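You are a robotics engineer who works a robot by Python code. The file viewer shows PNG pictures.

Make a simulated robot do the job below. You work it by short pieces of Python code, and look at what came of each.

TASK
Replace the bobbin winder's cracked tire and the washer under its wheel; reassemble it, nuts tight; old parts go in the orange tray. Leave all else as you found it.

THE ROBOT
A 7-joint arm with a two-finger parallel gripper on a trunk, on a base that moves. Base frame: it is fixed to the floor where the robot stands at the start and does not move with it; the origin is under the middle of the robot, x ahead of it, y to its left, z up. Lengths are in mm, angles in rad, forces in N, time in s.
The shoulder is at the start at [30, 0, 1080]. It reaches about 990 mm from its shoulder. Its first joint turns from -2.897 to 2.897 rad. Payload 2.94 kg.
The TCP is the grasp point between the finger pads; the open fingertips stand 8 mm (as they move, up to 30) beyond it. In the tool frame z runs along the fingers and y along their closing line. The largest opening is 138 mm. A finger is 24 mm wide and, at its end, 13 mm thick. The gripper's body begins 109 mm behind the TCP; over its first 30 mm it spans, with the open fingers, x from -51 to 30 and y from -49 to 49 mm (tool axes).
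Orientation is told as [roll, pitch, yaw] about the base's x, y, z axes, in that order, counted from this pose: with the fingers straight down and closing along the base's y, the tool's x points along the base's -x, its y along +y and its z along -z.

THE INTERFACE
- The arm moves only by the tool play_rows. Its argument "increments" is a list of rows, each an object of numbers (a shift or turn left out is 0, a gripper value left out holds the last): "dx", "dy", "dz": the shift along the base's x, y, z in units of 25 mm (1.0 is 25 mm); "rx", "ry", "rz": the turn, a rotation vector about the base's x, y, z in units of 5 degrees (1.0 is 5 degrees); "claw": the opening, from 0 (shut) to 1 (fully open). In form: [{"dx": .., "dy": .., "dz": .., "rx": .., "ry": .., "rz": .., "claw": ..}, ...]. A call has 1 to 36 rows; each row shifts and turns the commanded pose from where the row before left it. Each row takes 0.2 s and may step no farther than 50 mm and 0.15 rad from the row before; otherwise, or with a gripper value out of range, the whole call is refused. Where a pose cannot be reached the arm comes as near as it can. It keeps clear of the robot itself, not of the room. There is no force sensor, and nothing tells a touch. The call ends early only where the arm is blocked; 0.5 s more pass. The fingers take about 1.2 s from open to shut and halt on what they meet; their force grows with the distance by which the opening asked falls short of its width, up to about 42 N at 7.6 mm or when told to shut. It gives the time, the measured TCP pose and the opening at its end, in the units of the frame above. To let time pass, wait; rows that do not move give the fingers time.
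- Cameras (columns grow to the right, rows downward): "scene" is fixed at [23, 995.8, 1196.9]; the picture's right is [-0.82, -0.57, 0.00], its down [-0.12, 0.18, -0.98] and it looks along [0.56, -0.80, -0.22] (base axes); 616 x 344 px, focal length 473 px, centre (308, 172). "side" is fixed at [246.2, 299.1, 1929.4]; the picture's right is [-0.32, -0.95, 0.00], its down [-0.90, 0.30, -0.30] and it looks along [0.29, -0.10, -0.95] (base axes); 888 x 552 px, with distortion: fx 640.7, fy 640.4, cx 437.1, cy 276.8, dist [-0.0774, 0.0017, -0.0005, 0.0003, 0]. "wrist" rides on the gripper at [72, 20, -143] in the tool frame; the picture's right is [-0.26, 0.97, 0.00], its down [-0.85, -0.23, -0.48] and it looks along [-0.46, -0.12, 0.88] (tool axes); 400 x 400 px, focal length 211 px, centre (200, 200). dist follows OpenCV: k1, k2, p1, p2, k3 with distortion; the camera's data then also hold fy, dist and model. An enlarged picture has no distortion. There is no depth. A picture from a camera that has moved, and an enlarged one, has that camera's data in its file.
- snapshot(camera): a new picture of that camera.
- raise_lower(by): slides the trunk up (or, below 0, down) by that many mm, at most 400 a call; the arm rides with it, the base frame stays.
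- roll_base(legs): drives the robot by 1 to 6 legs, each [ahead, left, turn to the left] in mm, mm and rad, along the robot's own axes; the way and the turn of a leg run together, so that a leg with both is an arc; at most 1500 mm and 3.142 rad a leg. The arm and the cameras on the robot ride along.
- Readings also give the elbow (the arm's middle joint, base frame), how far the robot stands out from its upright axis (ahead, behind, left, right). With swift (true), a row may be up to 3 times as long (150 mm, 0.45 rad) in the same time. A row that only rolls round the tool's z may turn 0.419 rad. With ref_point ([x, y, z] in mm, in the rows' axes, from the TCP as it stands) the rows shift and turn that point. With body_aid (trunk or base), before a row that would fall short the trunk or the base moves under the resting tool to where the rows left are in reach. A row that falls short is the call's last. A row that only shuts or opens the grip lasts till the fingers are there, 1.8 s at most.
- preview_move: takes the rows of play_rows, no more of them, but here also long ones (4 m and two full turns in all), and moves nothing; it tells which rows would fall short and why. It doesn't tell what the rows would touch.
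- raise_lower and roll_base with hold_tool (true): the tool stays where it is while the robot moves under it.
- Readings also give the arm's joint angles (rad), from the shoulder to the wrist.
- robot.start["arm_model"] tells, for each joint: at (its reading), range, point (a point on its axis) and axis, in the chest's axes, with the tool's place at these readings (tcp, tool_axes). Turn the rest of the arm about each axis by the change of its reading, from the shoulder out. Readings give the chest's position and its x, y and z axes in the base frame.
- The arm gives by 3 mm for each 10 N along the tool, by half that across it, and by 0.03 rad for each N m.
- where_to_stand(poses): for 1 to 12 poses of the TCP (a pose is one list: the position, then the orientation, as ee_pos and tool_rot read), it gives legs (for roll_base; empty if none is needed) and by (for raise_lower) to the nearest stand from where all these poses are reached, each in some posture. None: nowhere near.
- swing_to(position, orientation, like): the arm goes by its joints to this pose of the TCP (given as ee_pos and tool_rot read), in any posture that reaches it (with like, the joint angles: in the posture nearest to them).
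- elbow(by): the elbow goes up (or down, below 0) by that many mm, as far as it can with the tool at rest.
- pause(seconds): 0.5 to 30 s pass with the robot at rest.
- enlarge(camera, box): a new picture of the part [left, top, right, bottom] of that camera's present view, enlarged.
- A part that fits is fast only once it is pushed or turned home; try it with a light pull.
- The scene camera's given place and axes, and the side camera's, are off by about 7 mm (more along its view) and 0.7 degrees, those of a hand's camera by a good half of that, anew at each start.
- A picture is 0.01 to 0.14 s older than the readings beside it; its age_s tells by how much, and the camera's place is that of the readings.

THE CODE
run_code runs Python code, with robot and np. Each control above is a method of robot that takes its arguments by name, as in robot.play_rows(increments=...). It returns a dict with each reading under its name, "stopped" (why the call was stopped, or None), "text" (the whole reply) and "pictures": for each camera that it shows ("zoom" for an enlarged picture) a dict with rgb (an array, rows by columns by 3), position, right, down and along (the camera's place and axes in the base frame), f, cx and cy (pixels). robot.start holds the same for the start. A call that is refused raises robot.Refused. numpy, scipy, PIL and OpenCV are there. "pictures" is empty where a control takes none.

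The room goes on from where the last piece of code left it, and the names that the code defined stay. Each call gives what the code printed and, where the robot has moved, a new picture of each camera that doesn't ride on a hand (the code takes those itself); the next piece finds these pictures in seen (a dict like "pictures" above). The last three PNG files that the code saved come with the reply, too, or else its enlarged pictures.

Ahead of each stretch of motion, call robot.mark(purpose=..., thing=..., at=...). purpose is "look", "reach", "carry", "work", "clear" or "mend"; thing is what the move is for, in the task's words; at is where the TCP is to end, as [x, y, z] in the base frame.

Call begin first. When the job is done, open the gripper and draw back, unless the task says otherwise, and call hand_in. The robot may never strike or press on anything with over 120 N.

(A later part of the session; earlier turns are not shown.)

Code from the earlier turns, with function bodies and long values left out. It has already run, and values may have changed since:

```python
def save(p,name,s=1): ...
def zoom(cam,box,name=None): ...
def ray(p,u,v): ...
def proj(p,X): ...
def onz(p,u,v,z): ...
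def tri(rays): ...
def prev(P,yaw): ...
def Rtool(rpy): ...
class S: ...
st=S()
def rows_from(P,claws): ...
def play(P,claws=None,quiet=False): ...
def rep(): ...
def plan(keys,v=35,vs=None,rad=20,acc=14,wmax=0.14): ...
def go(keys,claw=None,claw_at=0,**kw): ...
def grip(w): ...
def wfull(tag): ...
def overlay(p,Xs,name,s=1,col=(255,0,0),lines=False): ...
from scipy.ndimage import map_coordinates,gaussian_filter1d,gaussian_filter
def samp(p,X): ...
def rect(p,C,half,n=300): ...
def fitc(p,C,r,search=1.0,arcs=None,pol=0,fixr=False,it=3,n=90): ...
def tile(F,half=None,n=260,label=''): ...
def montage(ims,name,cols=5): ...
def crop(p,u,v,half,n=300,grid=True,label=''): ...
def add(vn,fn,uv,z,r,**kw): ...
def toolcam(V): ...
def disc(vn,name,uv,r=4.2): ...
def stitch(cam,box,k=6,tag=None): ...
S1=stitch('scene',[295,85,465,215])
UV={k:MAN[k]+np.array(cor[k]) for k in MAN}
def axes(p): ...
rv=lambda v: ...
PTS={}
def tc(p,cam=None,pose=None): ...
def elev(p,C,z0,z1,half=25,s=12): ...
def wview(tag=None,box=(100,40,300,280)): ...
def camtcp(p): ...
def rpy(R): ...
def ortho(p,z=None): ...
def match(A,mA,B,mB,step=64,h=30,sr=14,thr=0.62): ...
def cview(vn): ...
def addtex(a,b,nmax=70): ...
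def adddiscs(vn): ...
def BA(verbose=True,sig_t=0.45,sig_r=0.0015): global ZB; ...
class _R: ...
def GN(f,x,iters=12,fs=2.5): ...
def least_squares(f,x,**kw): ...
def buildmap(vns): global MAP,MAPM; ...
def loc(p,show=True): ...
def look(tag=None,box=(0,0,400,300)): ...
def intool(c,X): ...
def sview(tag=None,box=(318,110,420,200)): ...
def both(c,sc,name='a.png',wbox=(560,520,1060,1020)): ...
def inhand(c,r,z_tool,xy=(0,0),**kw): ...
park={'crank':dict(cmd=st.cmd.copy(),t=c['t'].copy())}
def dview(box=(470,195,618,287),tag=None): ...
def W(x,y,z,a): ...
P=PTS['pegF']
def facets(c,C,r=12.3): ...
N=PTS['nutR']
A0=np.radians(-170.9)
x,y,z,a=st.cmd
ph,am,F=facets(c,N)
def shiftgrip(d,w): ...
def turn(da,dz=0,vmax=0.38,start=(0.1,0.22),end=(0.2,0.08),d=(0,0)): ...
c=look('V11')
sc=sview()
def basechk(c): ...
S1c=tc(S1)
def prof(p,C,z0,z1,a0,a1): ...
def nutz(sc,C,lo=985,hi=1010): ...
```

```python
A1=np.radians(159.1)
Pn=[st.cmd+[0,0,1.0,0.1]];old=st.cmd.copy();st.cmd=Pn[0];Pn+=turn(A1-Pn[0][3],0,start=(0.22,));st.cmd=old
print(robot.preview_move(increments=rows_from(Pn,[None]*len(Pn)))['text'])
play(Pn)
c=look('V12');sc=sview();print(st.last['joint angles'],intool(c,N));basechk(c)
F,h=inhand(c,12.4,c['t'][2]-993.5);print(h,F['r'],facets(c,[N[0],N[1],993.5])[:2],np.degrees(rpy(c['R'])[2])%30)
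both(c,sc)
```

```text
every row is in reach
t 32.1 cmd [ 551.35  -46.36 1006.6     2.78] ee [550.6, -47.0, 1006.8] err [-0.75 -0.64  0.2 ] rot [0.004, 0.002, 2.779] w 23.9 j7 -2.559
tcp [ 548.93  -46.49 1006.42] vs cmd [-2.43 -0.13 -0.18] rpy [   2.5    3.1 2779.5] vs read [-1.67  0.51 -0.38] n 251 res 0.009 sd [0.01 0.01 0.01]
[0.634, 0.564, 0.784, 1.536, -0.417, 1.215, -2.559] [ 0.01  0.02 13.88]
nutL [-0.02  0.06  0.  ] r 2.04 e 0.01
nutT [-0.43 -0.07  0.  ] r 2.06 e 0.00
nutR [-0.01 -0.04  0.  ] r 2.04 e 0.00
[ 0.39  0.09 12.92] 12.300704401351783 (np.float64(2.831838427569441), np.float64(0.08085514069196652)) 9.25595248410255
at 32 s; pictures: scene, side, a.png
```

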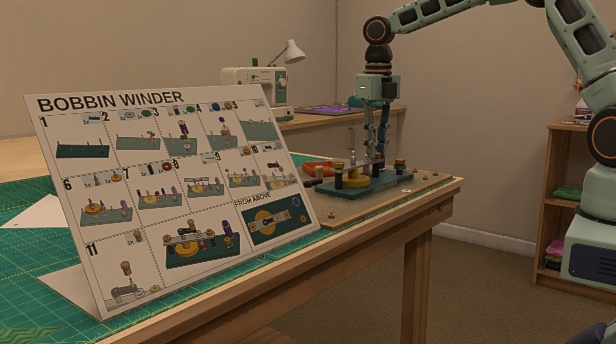

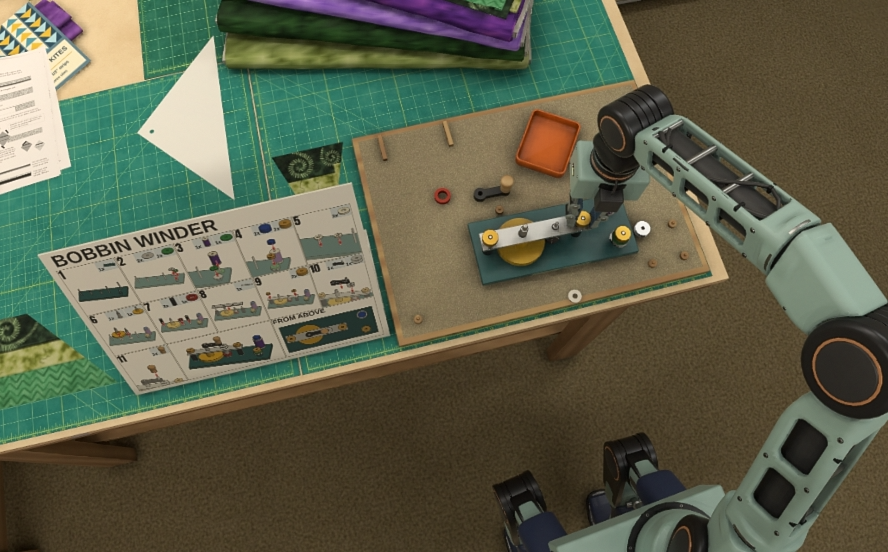

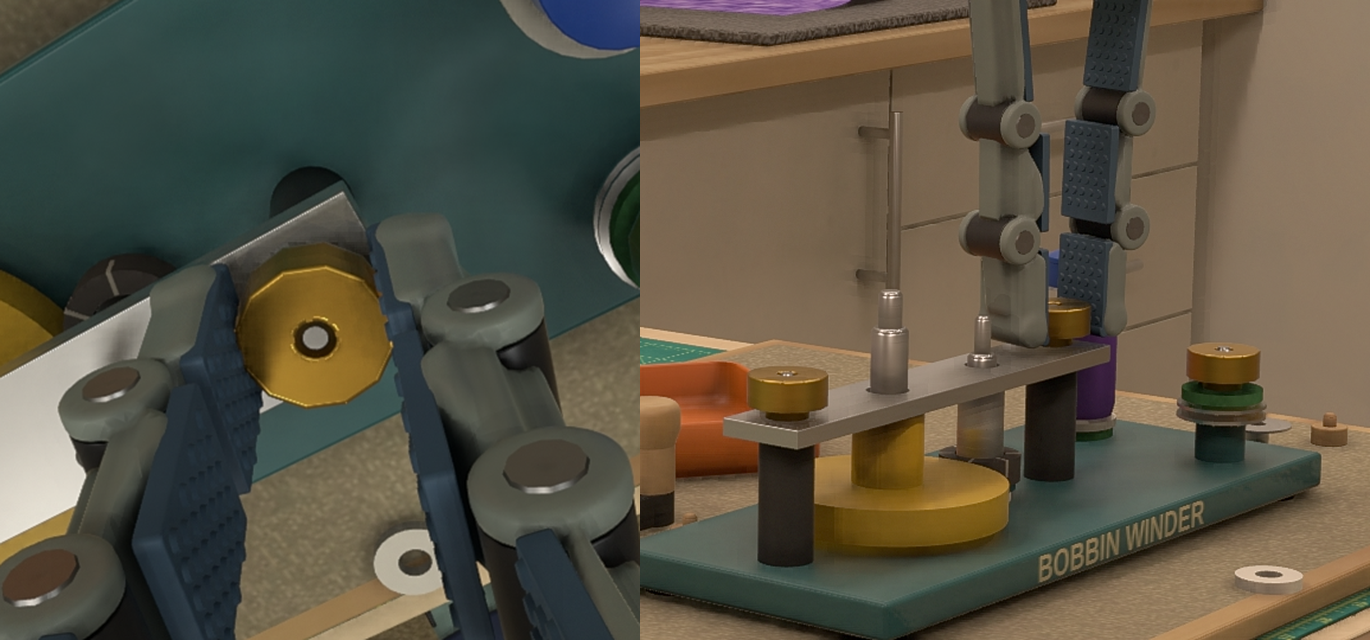

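```python
print('rise',nutz(sc,N,987,993)-989.1)
def rewind(a,dz,w=33,d=(0,0)):
    grip_q(w)
    P=[st.cmd+[d[0],d[1],dz,np.sign(a-st.cmd[3])*0.1]];old=st.cmd.copy();st.cmd=P[0];P+=turn(a-P[0][3],start=(0.24,),vmax=0.41,end=(0.24,0.1));st.cmd=old
    play(P,quiet=True)
def grip_q(w):
    r=robot.play_rows(increments=[dict(claw=float(w/138.1))]); st.claw=w; st.last=r
    st.log.append((st.cmd.copy(),{k:v for k,v in r.items() if k!='pictures'}))
    if r['stopped']: raise RuntimeError(r['text'])
def stroke(da,dz):
    P=[st.cmd+[0,0,dz,np.sign(da)*0.1]];old=st.cmd.copy();st.cmd=P[0];P+=turn(da-np.sign(da)*0.1,start=(0.24,),vmax=0.41,end=(0.24,0.1));st.cmd=old
    play(P)
rewind(np.radians(-177.2),0.3)
c=look();print(intool(c,N),facets(c,[N[0],N[1],993.5])[:2]);sc=sview();print('rise',nutz(sc,N,987,993)-989.1)
grip(0)
stroke(np.radians(330),2.5)
c=look();sc=sview();print(st.last['joint angles'],intool(c,N));basechk(c)
both(c,sc);elev(sc,N,972,1002,20,16).save('b.png')
```

```text
rise 0.8499999999972943
tcp [ 548.93  -46.47 1006.89] vs cmd [-2.42 -0.1  -0.01] rpy [   -2.7     1.1 -3098.4] vs read [-1.77  0.33 -0.41] n 221 res 0.010 sd [0.01 0.01 0.01]
[ 0.    0.14 14.35] (np.float64(1.8851129005886014), np.float64(0.06300175704810373))
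rise 0.9499999999972033
t 37.2 cmd [ 551.35  -46.36 1006.9    -3.09] ee [550.7, -46.9, 1007.3] err [-0.65 -0.54  0.4 ] rot [-0.001, 0.0, -3.093] w 26.1 j7 2.868
t 40.9 cmd [ 551.35  -46.36 1009.4     2.67] ee [549.9, -46.8, 1008.4] err [-1.45 -0.44 -1.  ] rot [0.0, 0.002, 2.665] w 26.1 j7 -2.464
tcp [ 548.96  -46.54 1007.93] vs cmd [-2.39 -0.18 -1.47] rpy [   0.6    2.2 2664.4] vs read [-0.94  0.26 -0.47] n 259 res 0.010 sd [0.01 0.01 0.01]
[0.613, 0.55, 0.749, 1.534, -0.391, 1.211, -2.464] [-0.03  0.01 15.39]
nutL [-0.01  0.06  0.  ] r 2.03 e 0.00
nutT [-0.41 -0.05  0.  ] r 2.06 e 0.00
nutR [-0.   -0.03  0.  ] r 2.05 e 0.00
at 41 s; pictures: scene, side, a.png, b.png
```

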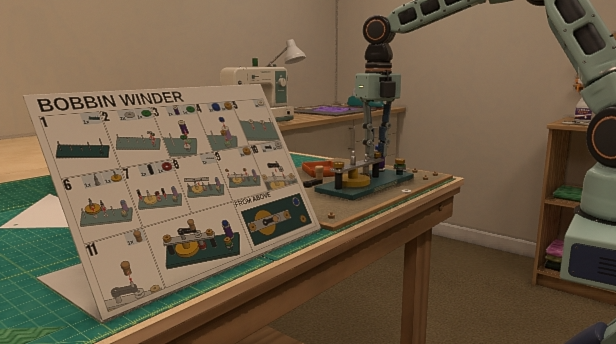

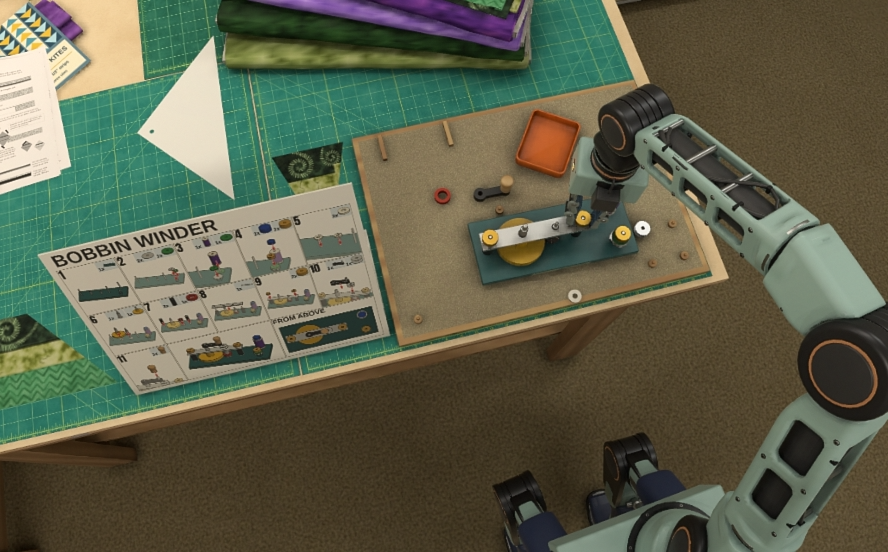

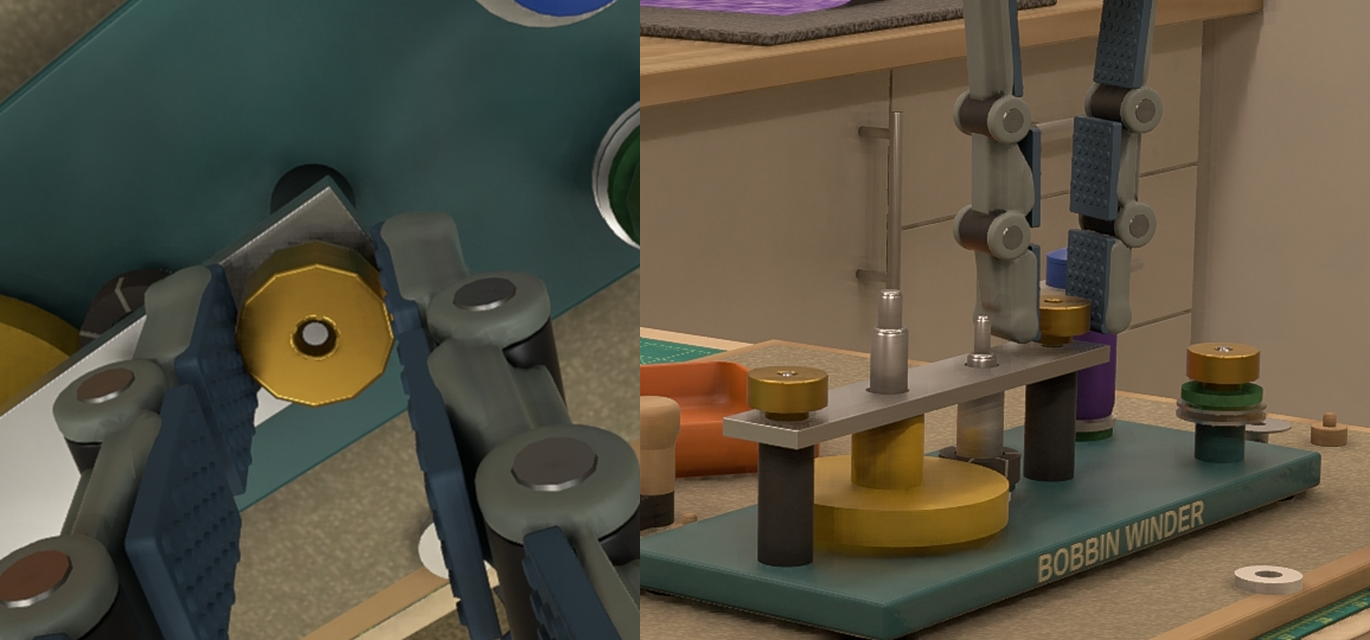

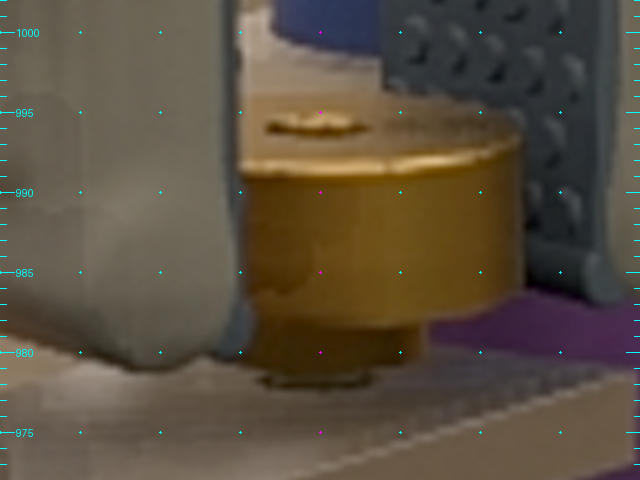

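```python
turnsR=(323.5+330)/360
def unscrew(N,turns,nmax,a0=-177.2):
    for i in range(nmax):
        rewind(np.radians(a0),1005.9+turns-st.cmd[2])
        grip_q(0);w=st.last['gripper_width']
        stroke(np.radians(330),2.5);turns+=330/360
        c=look();sc=sview();dz=c['t'][2]-st.cmd[2];rise=nutz(sc,N,987,1003)-989.1
        print('turns %.2f'%turns,'dz %.2f'%dz,'rise %.2f'%rise,'w',w,intool(c,N))
        if dz>-0.7 or rise>turns+0.7: print('free');return turns,True,c,sc
    return turns,False,c,sc
turnsR,free,c,sc=unscrew(N,turnsR,3)
basechk(c);both(c,sc)
```

```text
t 50.4 cmd [ 551.35  -46.36 1010.22    2.67] ee [549.7, -47.6, 1008.7] err [-1.65 -1.24 -1.52] rot [0.005, 0.0, 2.669] w 24.6 j7 -2.475
tcp [ 548.88  -46.42 1008.65] vs cmd [-2.48 -0.06 -1.57] rpy [   3.7    0.7 2667.6] vs read [-0.82  1.18 -0.05] n 264 res 0.012 sd [0.01 0.01 0.01]
turns 2.73 dz -1.57 rise 2.80 w 25.3 [ 0.12  0.03 16.11]
t 59.4 cmd [ 551.35  -46.36 1011.13    2.67] ee [547.9, -47.0, 1009.6] err [-3.45 -0.64 -1.53] rot [0.001, 0.003, 2.665] w 25.7 j7 -2.477
tcp [ 548.5   -46.34 1009.56] vs cmd [-2.85  0.02 -1.57] rpy [  -1.3    3.6 2664.1] vs read [ 0.6   0.66 -0.04] n 267 res 0.009 sd [0.01 0.01 0.01]
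turns 3.65 dz -1.57 rise 3.75 w 25.7 [ 0.44  0.01 17.02]
t 68.5 cmd [ 551.35  -46.36 1012.05    2.67] ee [550.4, -46.6, 1011.9] err [-0.95 -0.24 -0.15] rot [0.001, -0.004, 2.666] w 25.6 j7 -2.485
tcp [ 549.15  -46.09 1012.19] vs cmd [-2.2   0.27  0.14] rpy [  -0.8   -4.4 2667.3] vs read [-1.25  0.51  0.29] n 265 res 0.010 sd [0.01 0.01 0.01]
turns 4.57 dz 0.14 rise 6.60 w 25.8 [ 0.13  0.53 19.65]
free
nutL [-0.    0.06  0.  ] r 2.03 e 0.00
nutT [-0.39 -0.06  0.  ] r 2.07 e 0.00
nutR [-0.29 -0.01  0.  ] r 1.96 e 0.06
at 68 s; pictures: scene, side, a.png
```

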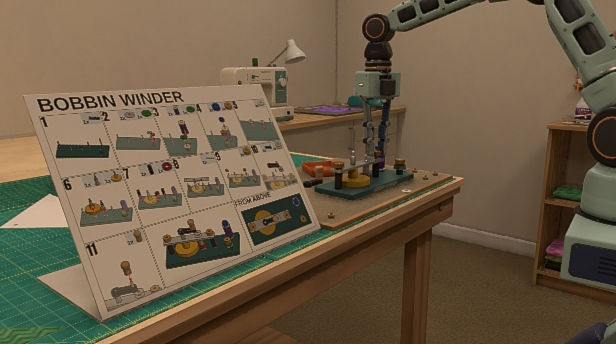

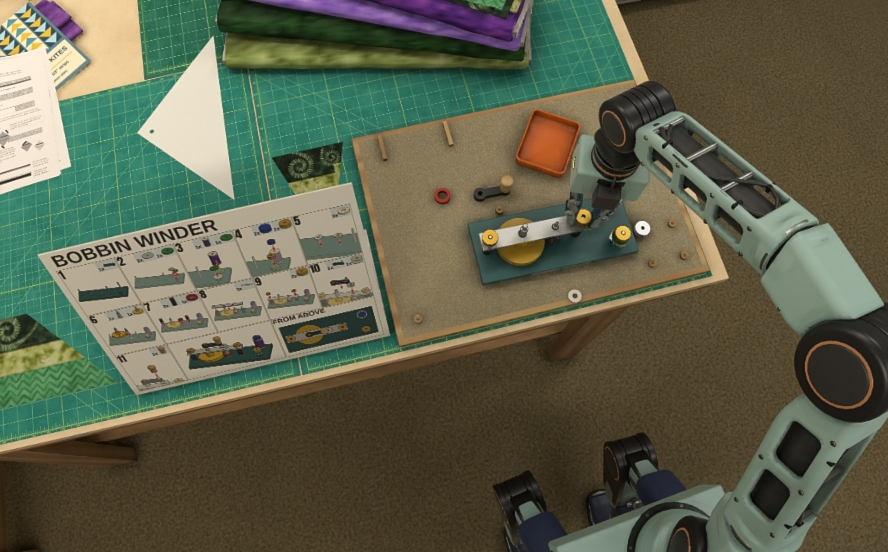

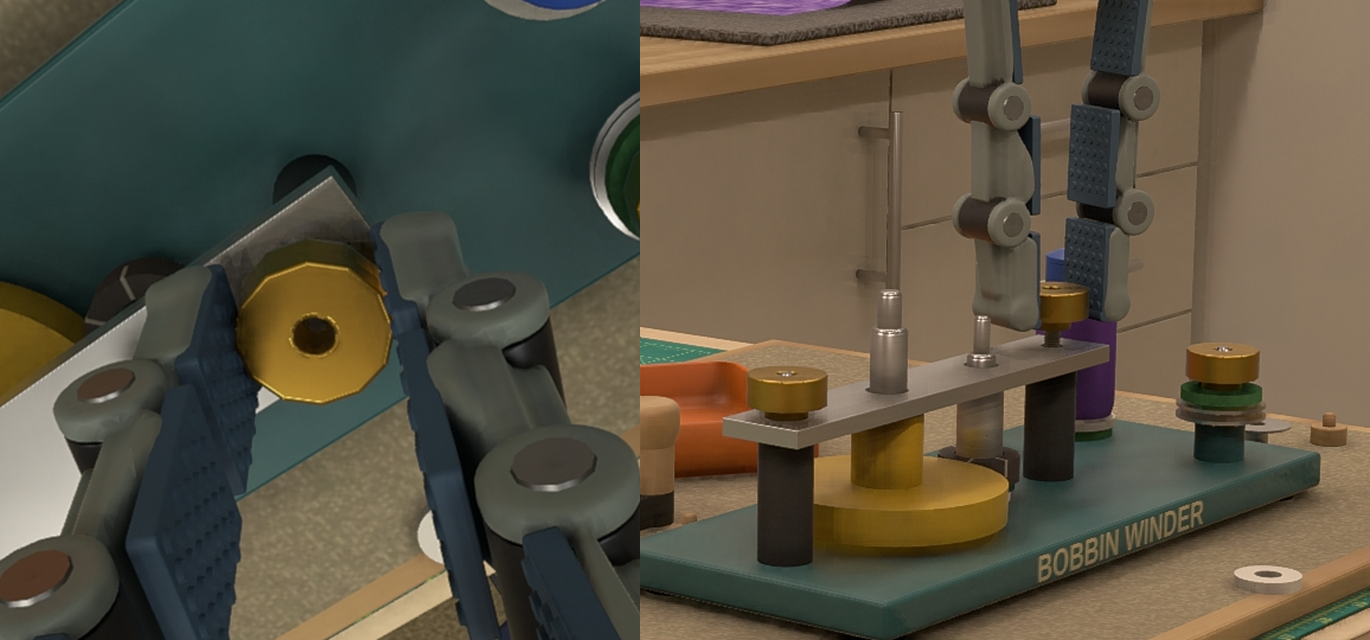

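```python
def nuthand(c,zt):
    F,h=inhand(c,4.0,zt,search=0.9);F2,h2=inhand(c,12.4,zt,search=1.0,n=180);print('hole',h,'r %.2f'%F['r'],'rim',h2,'r %.2f'%F2['r']);return F,F2
nuthand(c,13.4)
P=PTS['pegC'];robot.mark(purpose='carry',thing='right nut',at=[P[0],P[1],950])
OFF=np.array([-2.0,-0.25,0.1,0])
x,y,z,a=st.cmd
go([[x,y,1026,a],[x-8,y-3,1042,a-0.25],W(P[0]+6,P[1]+5,1025,0.25),W(P[0],P[1],975,0),W(P[0],P[1],958.3,0)],vs=[5,20,35,30,8],rad=[0,12,25,0,0])
c=look();F,F2=nuthand(c,13.4);print(F['C'][:2]-P[:2]);sc=sview(box=(360,135,462,205));both(c,sc)
montage([elev(sc,P,915,955,20,12),tile(F,half=15,n=480)],'b.png')
```

```text
hole [ 0.81  0.09 13.4 ] r 3.59 rim [ 0.82 -0.02 13.4 ] r 12.35
t 74.1 cmd [ 461.85 -154.    958.2     0.  ] ee [460.0, -155.2, 959.2] err [-1.85 -1.2   1.  ] rot [0.001, 0.005, 0.004] w 25.6 j7 -0.269
tcp [ 460.27 -153.52  958.63] vs cmd [-1.58  0.49  0.43] rpy [-0.9  5.   3.1] vs read [ 0.27  1.68 -0.57] n 60 res 0.012 sd [0.01 0.02 0.02]
hole [ 0.96  0.16 13.4 ] r 3.69 rim [ 0.92  0.08 13.4 ] r 12.22
[-0.61  0.88]
at 74 s; pictures: scene, side, a.png, b.png
```

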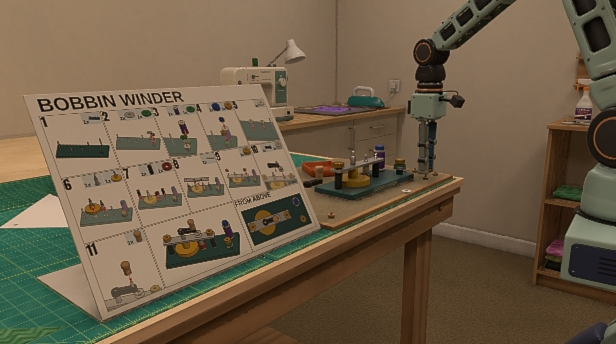

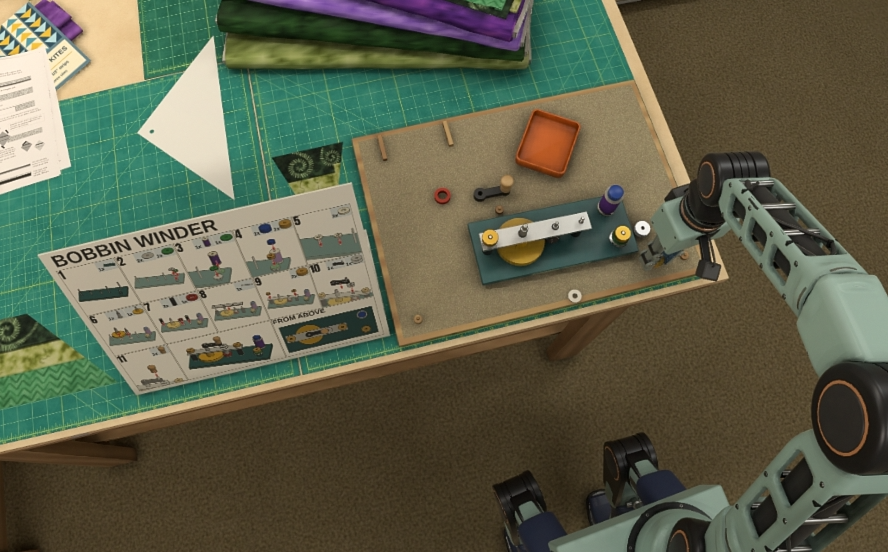

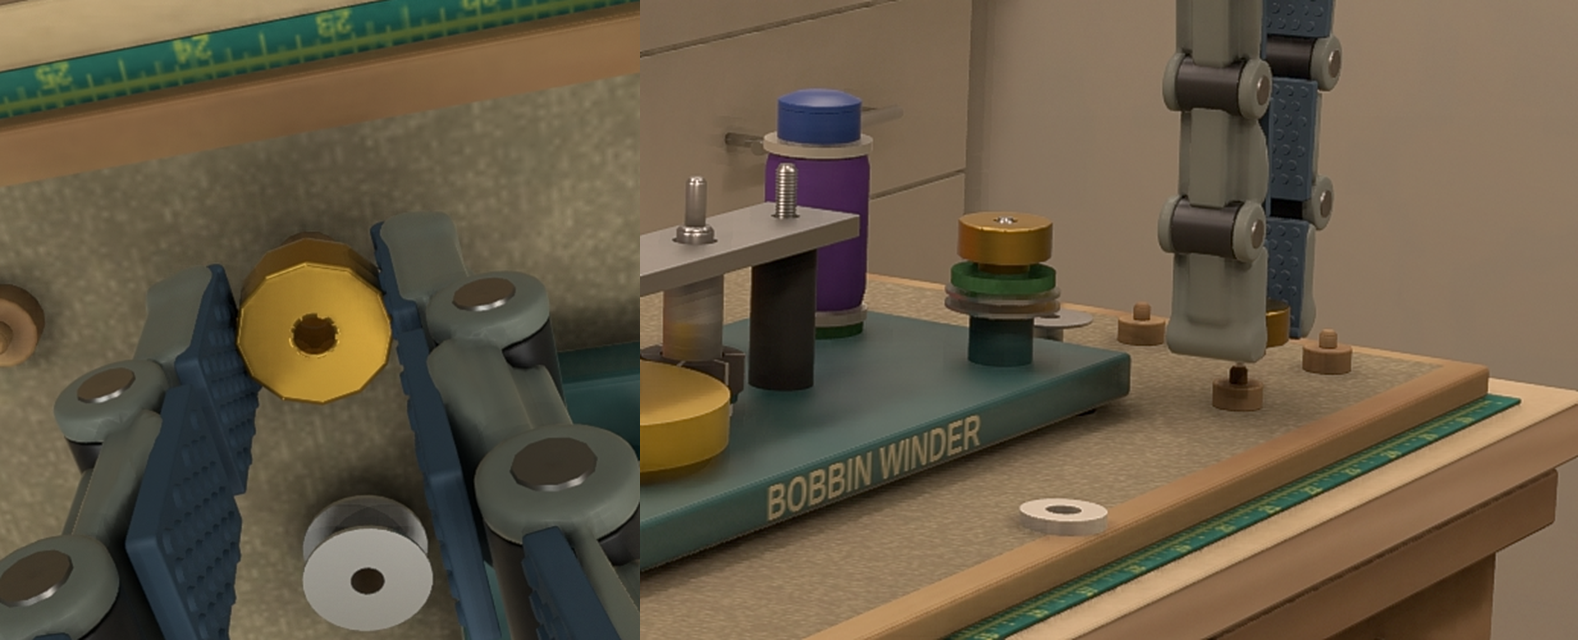

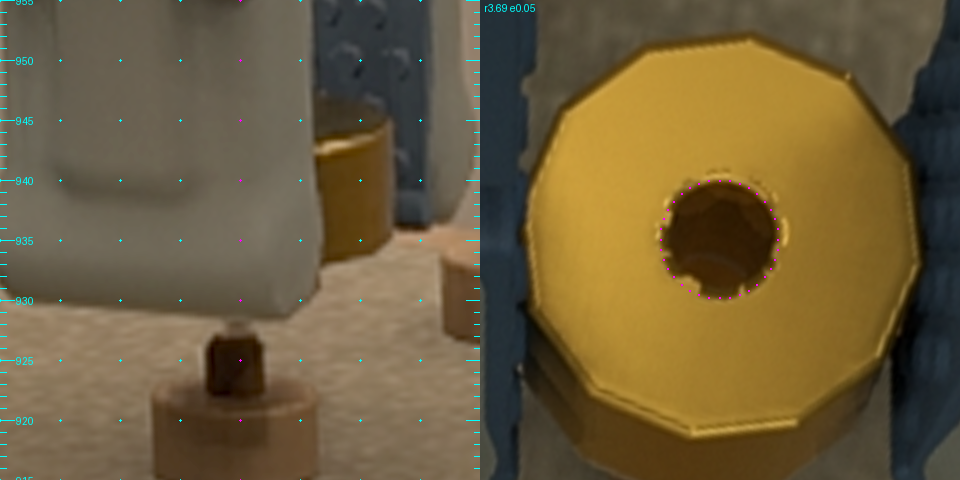

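```python
x,y,z,a=st.cmd;x+=0.6;y-=0.65
play([[x,y,z-1.5,a],[x,y,z-4,a],[x,y,z-6.8,a],[x,y,949.3,a]])
c=look();F,F2=nuthand(c,13.4);print(F2['C'][:2]-P[:2])
if c['t'][2]<950.3:
    park['nutR']=dict(cmd=st.cmd.copy(),t=c['t'].copy())
    robot.mark(purpose='clear',thing='right nut',at=[P[0],P[1],1000])
    grip(35);c=look();ph,am,F=facets(c,[P[0],P[1],936.2]);print(ph,F['C'],F['r']);park['nutR'].update(C=F['C'],ph=ph)
sc=sview(box=(360,135,462,205));both(c,sc)
NL=PTS['nutL']
for a0 in (-170.9,-140.9):
    old=st.cmd.copy();Pn=[W(NL[0],NL[1],1040,-1.5),W(NL[0],NL[1],1006,np.radians(a0)),W(NL[0],NL[1],1006,0),W(NL[0],NL[1],1006,np.radians(a0+330))]
    print(a0,robot.preview_move(increments=rows_from(Pn,[None]*4))['text'])
```

```text
t 75.2 cmd [ 462.45 -154.65  949.3     0.  ] ee [461.5, -154.8, 950.6] err [-0.95 -0.15  1.3 ] rot [0.001, 0.003, 0.004] w 25.6 j7 -0.269
tcp [ 461.27 -154.5   949.95] vs cmd [-1.18  0.16  0.65] rpy [-1.   3.7  3.5] vs read [-0.23  0.3  -0.65] n 53 res 0.011 sd [0.01 0.02 0.03]
hole [ 0.95  0.16 13.4 ] r 3.69 rim [ 0.9   0.06 13.4 ] r 12.21
[ 0.47 -0.2 ]
t 75.8 cmd [ 462.45 -154.65  949.3     0.  ] ee [461.4, -154.8, 950.5] err [-1.05 -0.15  1.2 ] rot [-0.002, 0.002, 0.003] w 34.4 j7 -0.269
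tcp [ 461.17 -154.45  949.91] vs cmd [-1.27  0.21  0.61] rpy [-1.6  2.6  3.4] vs read [-0.23  0.35 -0.59] n 56 res 0.011 sd [0.01 0.02 0.02]
5.727362274844896 [ 460.4  -154.48  936.2 ] 12.253750616725712
-170.9 every row is in reach
-140.9 every row is in reach
at 76 s; pictures: scene, side, a.png
```

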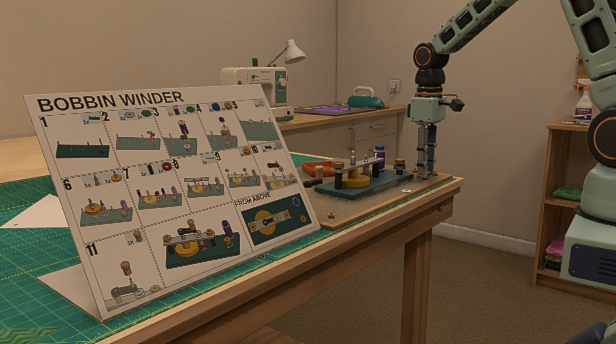

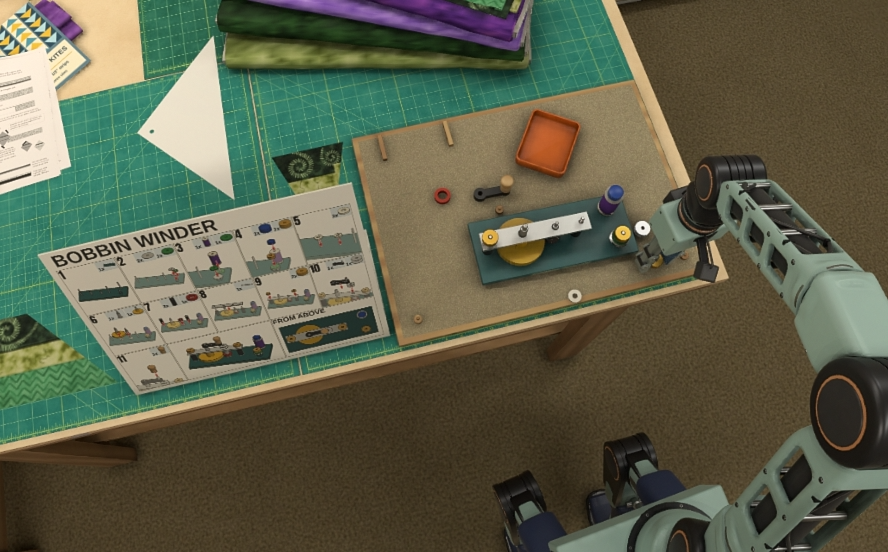

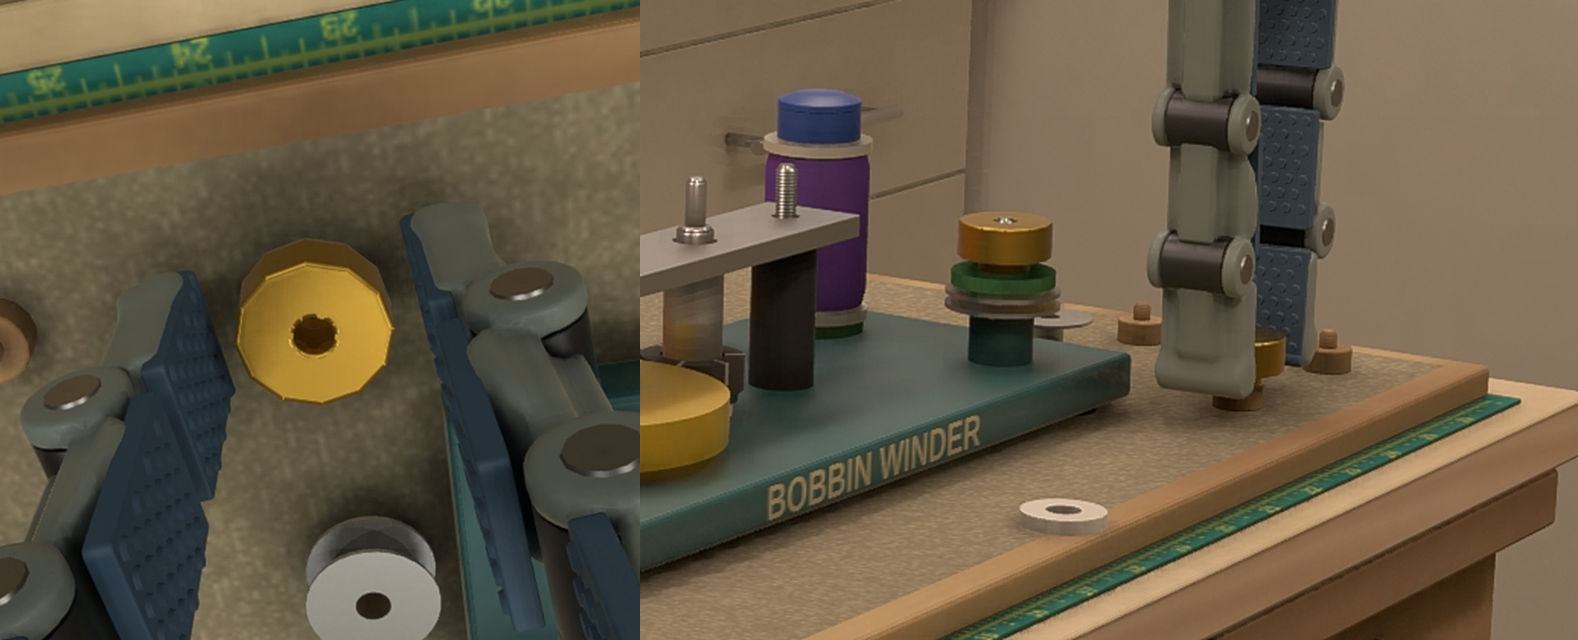

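```python
N=PTS['nutL'];A0=np.radians(-140.9);OFF=np.array([-2.3,-0.2,0.1,0])
robot.mark(purpose='reach',thing='left nut',at=[N[0],N[1],1006])
x,y,z,a=st.cmd
go([[x,y,975,a],[x+10,y+30,1040,a-0.4],W(N[0]-8,N[1]-8,1052,A0+0.15),W(N[0],N[1],1026,A0),W(N[0],N[1],1005.9,A0)],vs=[25,35,38,20,10],rad=[10,30,15,0,0])
c=look('V13');ph,am,F=facets(c,N);print(ph,am,F['r'],F['C'],intool(c,N),N[:2]-c['t'][:2]);sc=sview();both(c,sc);print(st.last['joint angles'],nutz(sc,N,987,992))
```

```text
t 80.8 cmd [ 567.19  104.53 1005.8    -2.46] ee [566.6, 103.4, 1005.1] err [-0.59 -1.13 -0.7 ] rot [-0.001, -0.004, -2.459] w 34.4 j7 2.651
tcp [ 564.89  104.22 1004.74] vs cmd [-2.3  -0.31 -1.06] rpy [   -1.4    -3.5 -2460. ] vs read [-1.71  0.82 -0.36] n 248 res 0.010 sd [0.01 0.01 0.01]
8.227045825138674 0.09041859498565352 12.383990624257978 [565.29 104.16 992.51] [ 0.11 -0.07 12.23] [0.   0.11]
[-0.197, 0.522, -0.007, 1.426, 0.002, 1.197, 2.651] 991.1499999999962
at 81 s; pictures: scene, side, a.png
```

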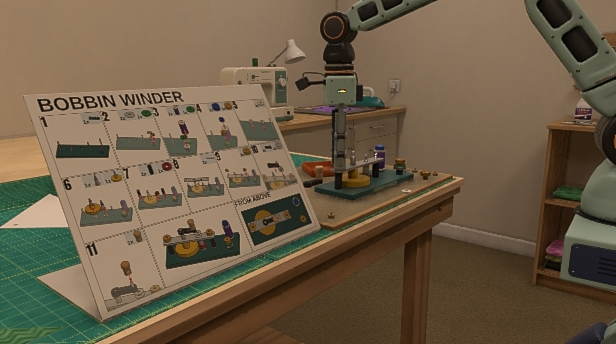

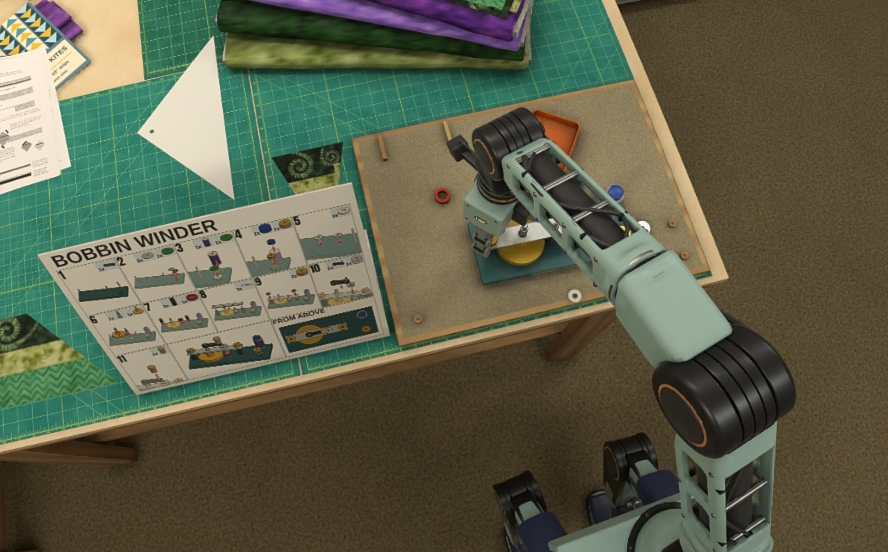

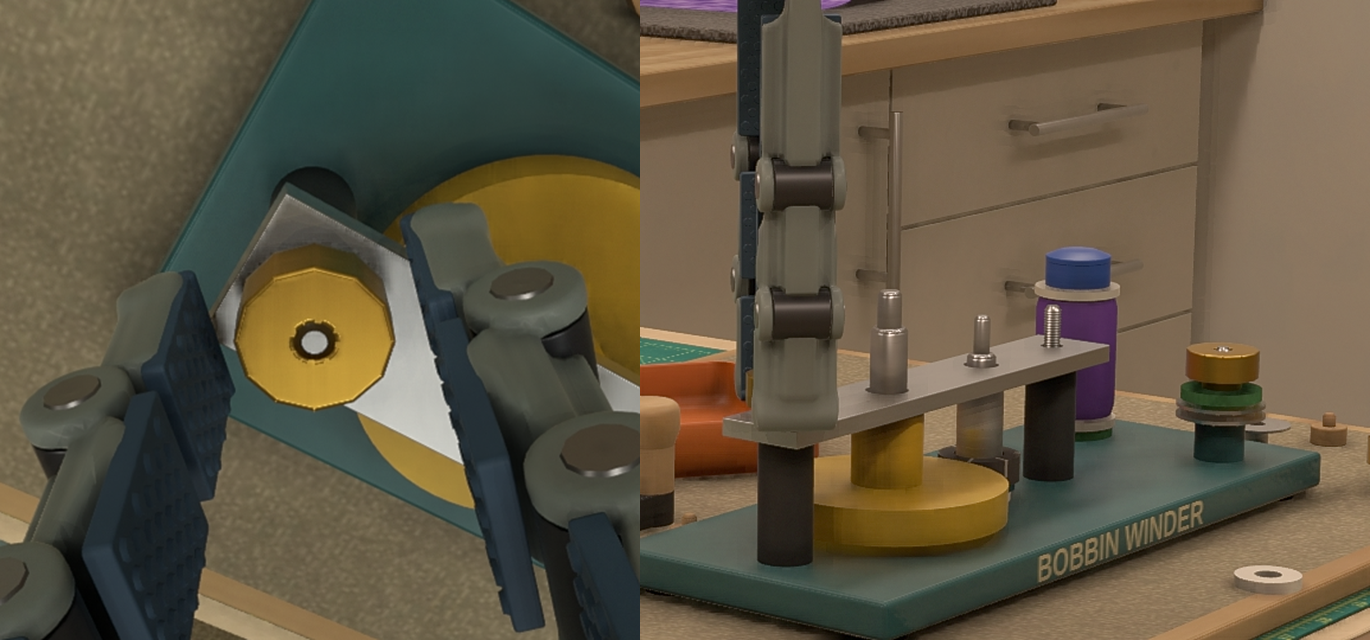

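```python
shiftgrip([0,0,0.3],0)
robot.mark(purpose='work',thing='left nut',at=[N[0],N[1],1011])
Pn=[st.cmd+[0,0,0.3,0.05],st.cmd+[0,0,0.6,0.15],st.cmd+[0,0,0.9,0.29]];old=st.cmd.copy();st.cmd=Pn[-1];Pn+=turn(np.radians(159.1)-Pn[-1][3],start=(0.24,),vmax=0.41,end=(0.24,0.1));st.cmd=old
play(Pn)
c=look();sc=sview();print(st.last['joint angles'],intool(c,N));basechk(c);ph=facets(c,N+[0,0,.6])[0];print(ph,nutz(sc,N,987,993),nutz(S1c,N,987,993));both(c,sc)
```

```text
t 81.6 cmd [ 567.19  104.53 1006.1    -2.46] ee [565.9, 104.6, 1006.1] err [-1.29  0.07  0.  ] rot [-0.002, -0.004, -2.459] w 26.2 j7 2.649
t 85.4 cmd [ 567.19  104.53 1007.      2.78] ee [565.4, 104.9, 1005.8] err [-1.79  0.37 -1.2 ] rot [-0.002, 0.003, 2.78] w 26.2 j7 -2.138
tcp [ 564.57  104.44 1006.93] vs cmd [-2.62 -0.09 -0.07] rpy [  -1.9    3.3 2776.9] vs read [-0.83 -0.46  1.13] n 225 res 0.012 sd [0.01 0.01 0.01]
[0.457, 0.75, 1.066, 1.433, -0.661, 1.342, -2.138] [ 0.29  0.02 14.42]
nutL [-0.02  0.    0.  ] r 2.05 e 0.00
8.683372029738448 989.7499999999975 988.8499999999983
at 85 s; pictures: scene, side, a.png
```

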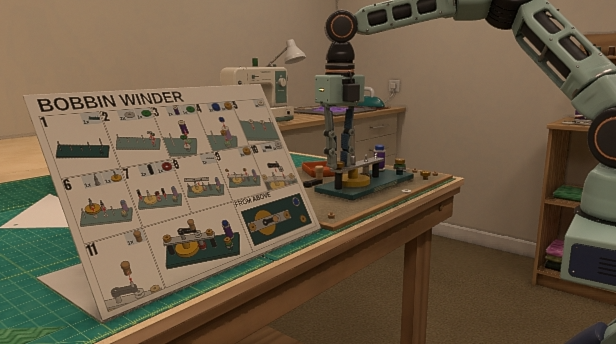

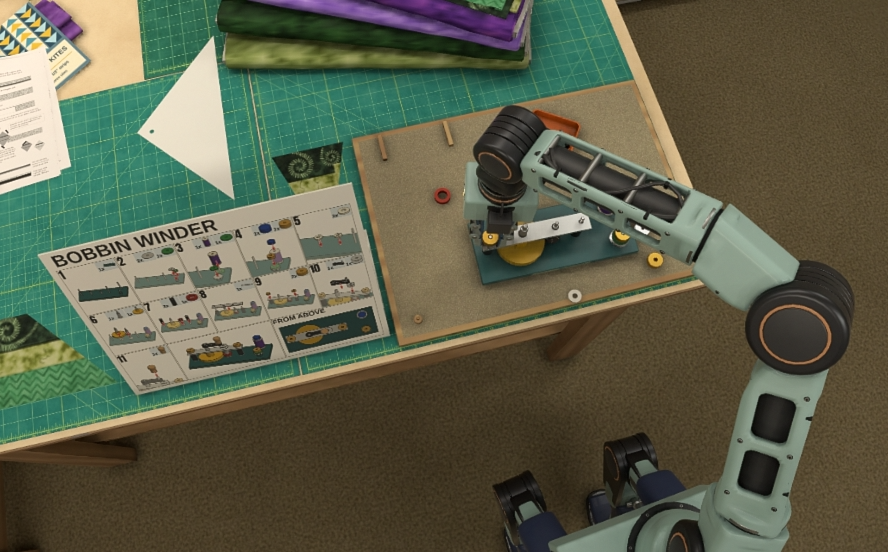

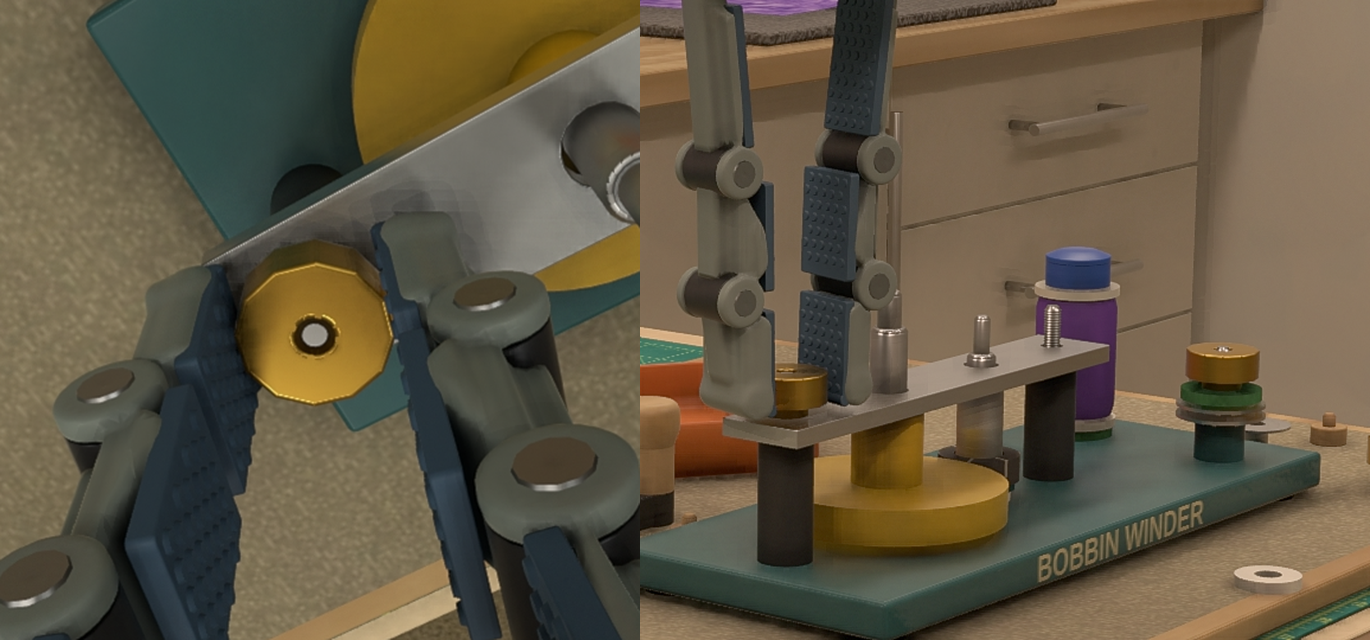

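```python
def unscrew(N,turns,nmax,a0,z0):
    for i in range(nmax):
        rewind(np.radians(a0),1006.1+turns-st.cmd[2])
        grip_q(0);w=st.last['gripper_width'];j=st.last['joint angles'][6]
        pull=2.5 if turns>2.4 else 1.0
        stroke(np.radians(330),pull);turns+=330/360
        c=look();sc=sview();dz=c['t'][2]-st.cmd[2];rise=nutz(sc,N,987,1003)-z0
        print('turns %.2f'%turns,'dz %.2f'%dz,'rise %.2f'%rise,'w',w,'j7',j,intool(c,N))
        if pull>2 and (dz>-0.7 or rise>turns+0.7): print('free');return turns,True,c,sc
    return turns,False,c,sc
turnsL,free,c,sc=unscrew(N,300/360,4,-170.9,988.85)
both(c,sc);nuthand(c,13.4)
```

```text
t 94.4 cmd [ 567.19  104.53 1007.93    2.78] ee [565.2, 102.8, 1007.9] err [-1.99 -1.73 -0.03] rot [0.0, 0.002, 2.783] w 24.3 j7 -2.299
tcp [ 564.18  104.63 1007.59] vs cmd [-3.01  0.1  -0.34] rpy [  -0.    -0.2 2782.6] vs read [-1.02  1.83 -0.31] n 219 res 0.010 sd [0.01 0.01 0.01]
turns 1.75 dz -0.34 rise 1.75 w 25.1 j7 3.011 [ 0.78  0.03 15.08]
t 103.4 cmd [ 567.19  104.53 1008.85    2.78] ee [566.2, 105.1, 1008.9] err [-0.99  0.57  0.05] rot [0.0, -0.001, 2.775] w 25.5 j7 -2.295
tcp [ 564.59  104.46 1008.69] vs cmd [-2.6  -0.07 -0.16] rpy [  -1.1    1.1 2774.4] vs read [-1.61 -0.64 -0.21] n 218 res 0.011 sd [0.01 0.01 0.01]
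turns 2.67 dz -0.16 rise 2.75 w 25.5 j7 3.007 [ 0.31  0.03 16.18]
t 112.6 cmd [ 567.19  104.53 1011.27    2.78] ee [567.0, 103.7, 1010.2] err [-0.19 -0.83 -1.07] rot [0.002, -0.003, 2.778] w 26.1 j7 -2.304
tcp [ 565.06  104.33 1008.73] vs cmd [-2.12 -0.19 -2.53] rpy [   0.9   -2.2 2778.5] vs read [-1.94  0.63 -1.47] n 219 res 0.010 sd [0.01 0.01 0.01]
turns 3.58 dz -2.53 rise 3.70 w 26.1 j7 3.004 [-0.13  0.06 16.22]
t 121.5 cmd [ 567.19  104.53 1012.18    2.78] ee [566.3, 103.8, 1012.8] err [-0.89 -0.73  0.62] rot [0.0, 0.003, 2.776] w 23.8 j7 -2.302
tcp [ 564.86  104.57 1011.93] vs cmd [-2.32  0.04 -0.26] rpy [   1.9    1.7 2777.4] vs read [-1.44  0.77 -0.87] n 224 res 0.010 sd [0.01 0.01 0.01]
turns 4.50 dz -0.26 rise 5.95 w 23.8 j7 3.002 [ 0.07  0.18 19.42]
free
hole [ 0.72  0.05 13.4 ] r 3.57 rim [ 0.75  0.04 13.4 ] r 12.25
at 121 s; pictures: scene, side, a.png
```

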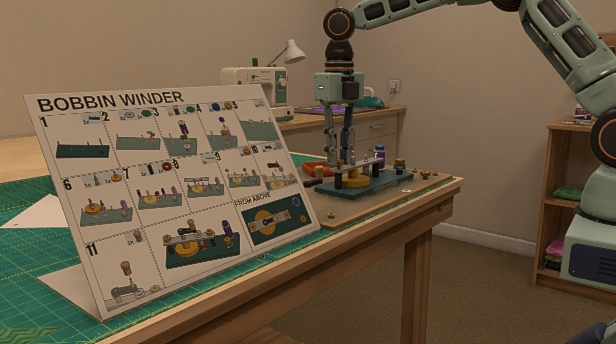

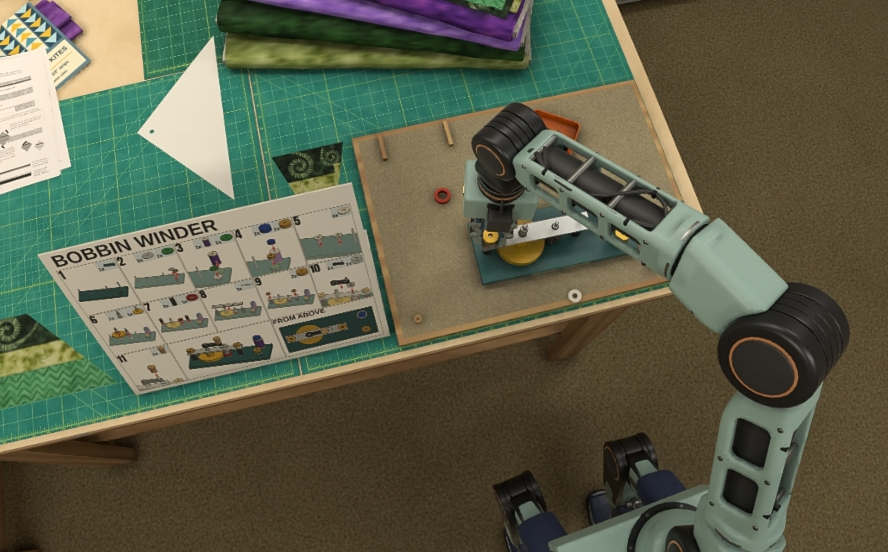

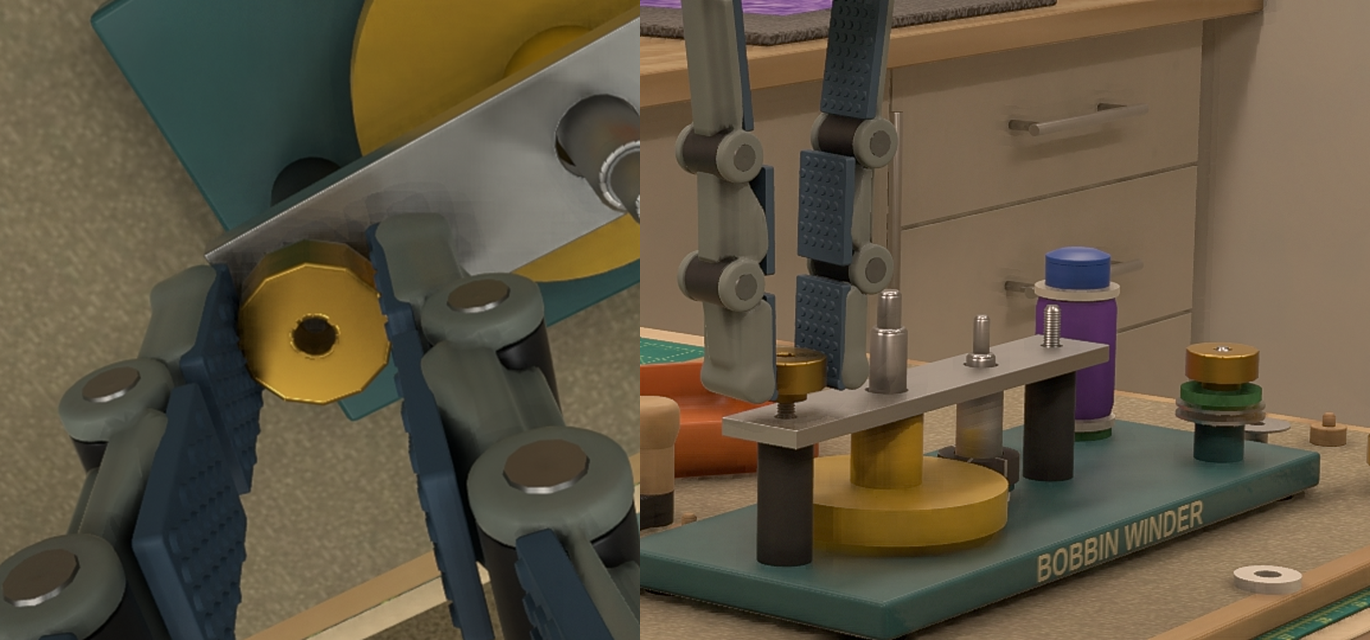

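```python
P=PTS['pegD'];robot.mark(purpose='carry',thing='left nut',at=[P[0],P[1],950])
OFF=np.array([-2.3,-0.1,0.0,0]);a1=3.035
x,y,z,a=st.cmd
go([[x,y,1025,a],[x+8,y-3,1036,a+0.03],W(P[0]-0.5,P[1],1025,a1),W(P[0]-0.5,P[1],975,a1),W(P[0]-0.5,P[1],958.5,a1)],vs=[5,20,30,25,8],rad=[0,8,25,0,0])
c=look();F,F2=nuthand(c,13.8);print(F2['C'][:2]-P[:2]);sc=sview(box=(295,130,397,205));both(c,sc)
```

```text
t 123.9 cmd [633.59  57.65 958.5    3.04] ee [631.6, 56.7, 957.2] err [-1.99 -0.95 -1.3 ] rot [-0.003, 0.002, 3.037] w 23.8 j7 -2.644
tcp [630.72  56.7  957.48] vs cmd [-2.86 -0.95 -1.02] rpy [  -1.7    0.6 3035.1] vs read [-0.88 -0.    0.28] n 221 res 0.010 sd [0.01 0.01 0.01]
hole [ 0.5   0.03 13.8 ] r 3.61 rim [ 0.5   0.02 13.8 ] r 12.30
[-0.56 -0.9 ]
at 124 s; pictures: scene, side, a.png
```

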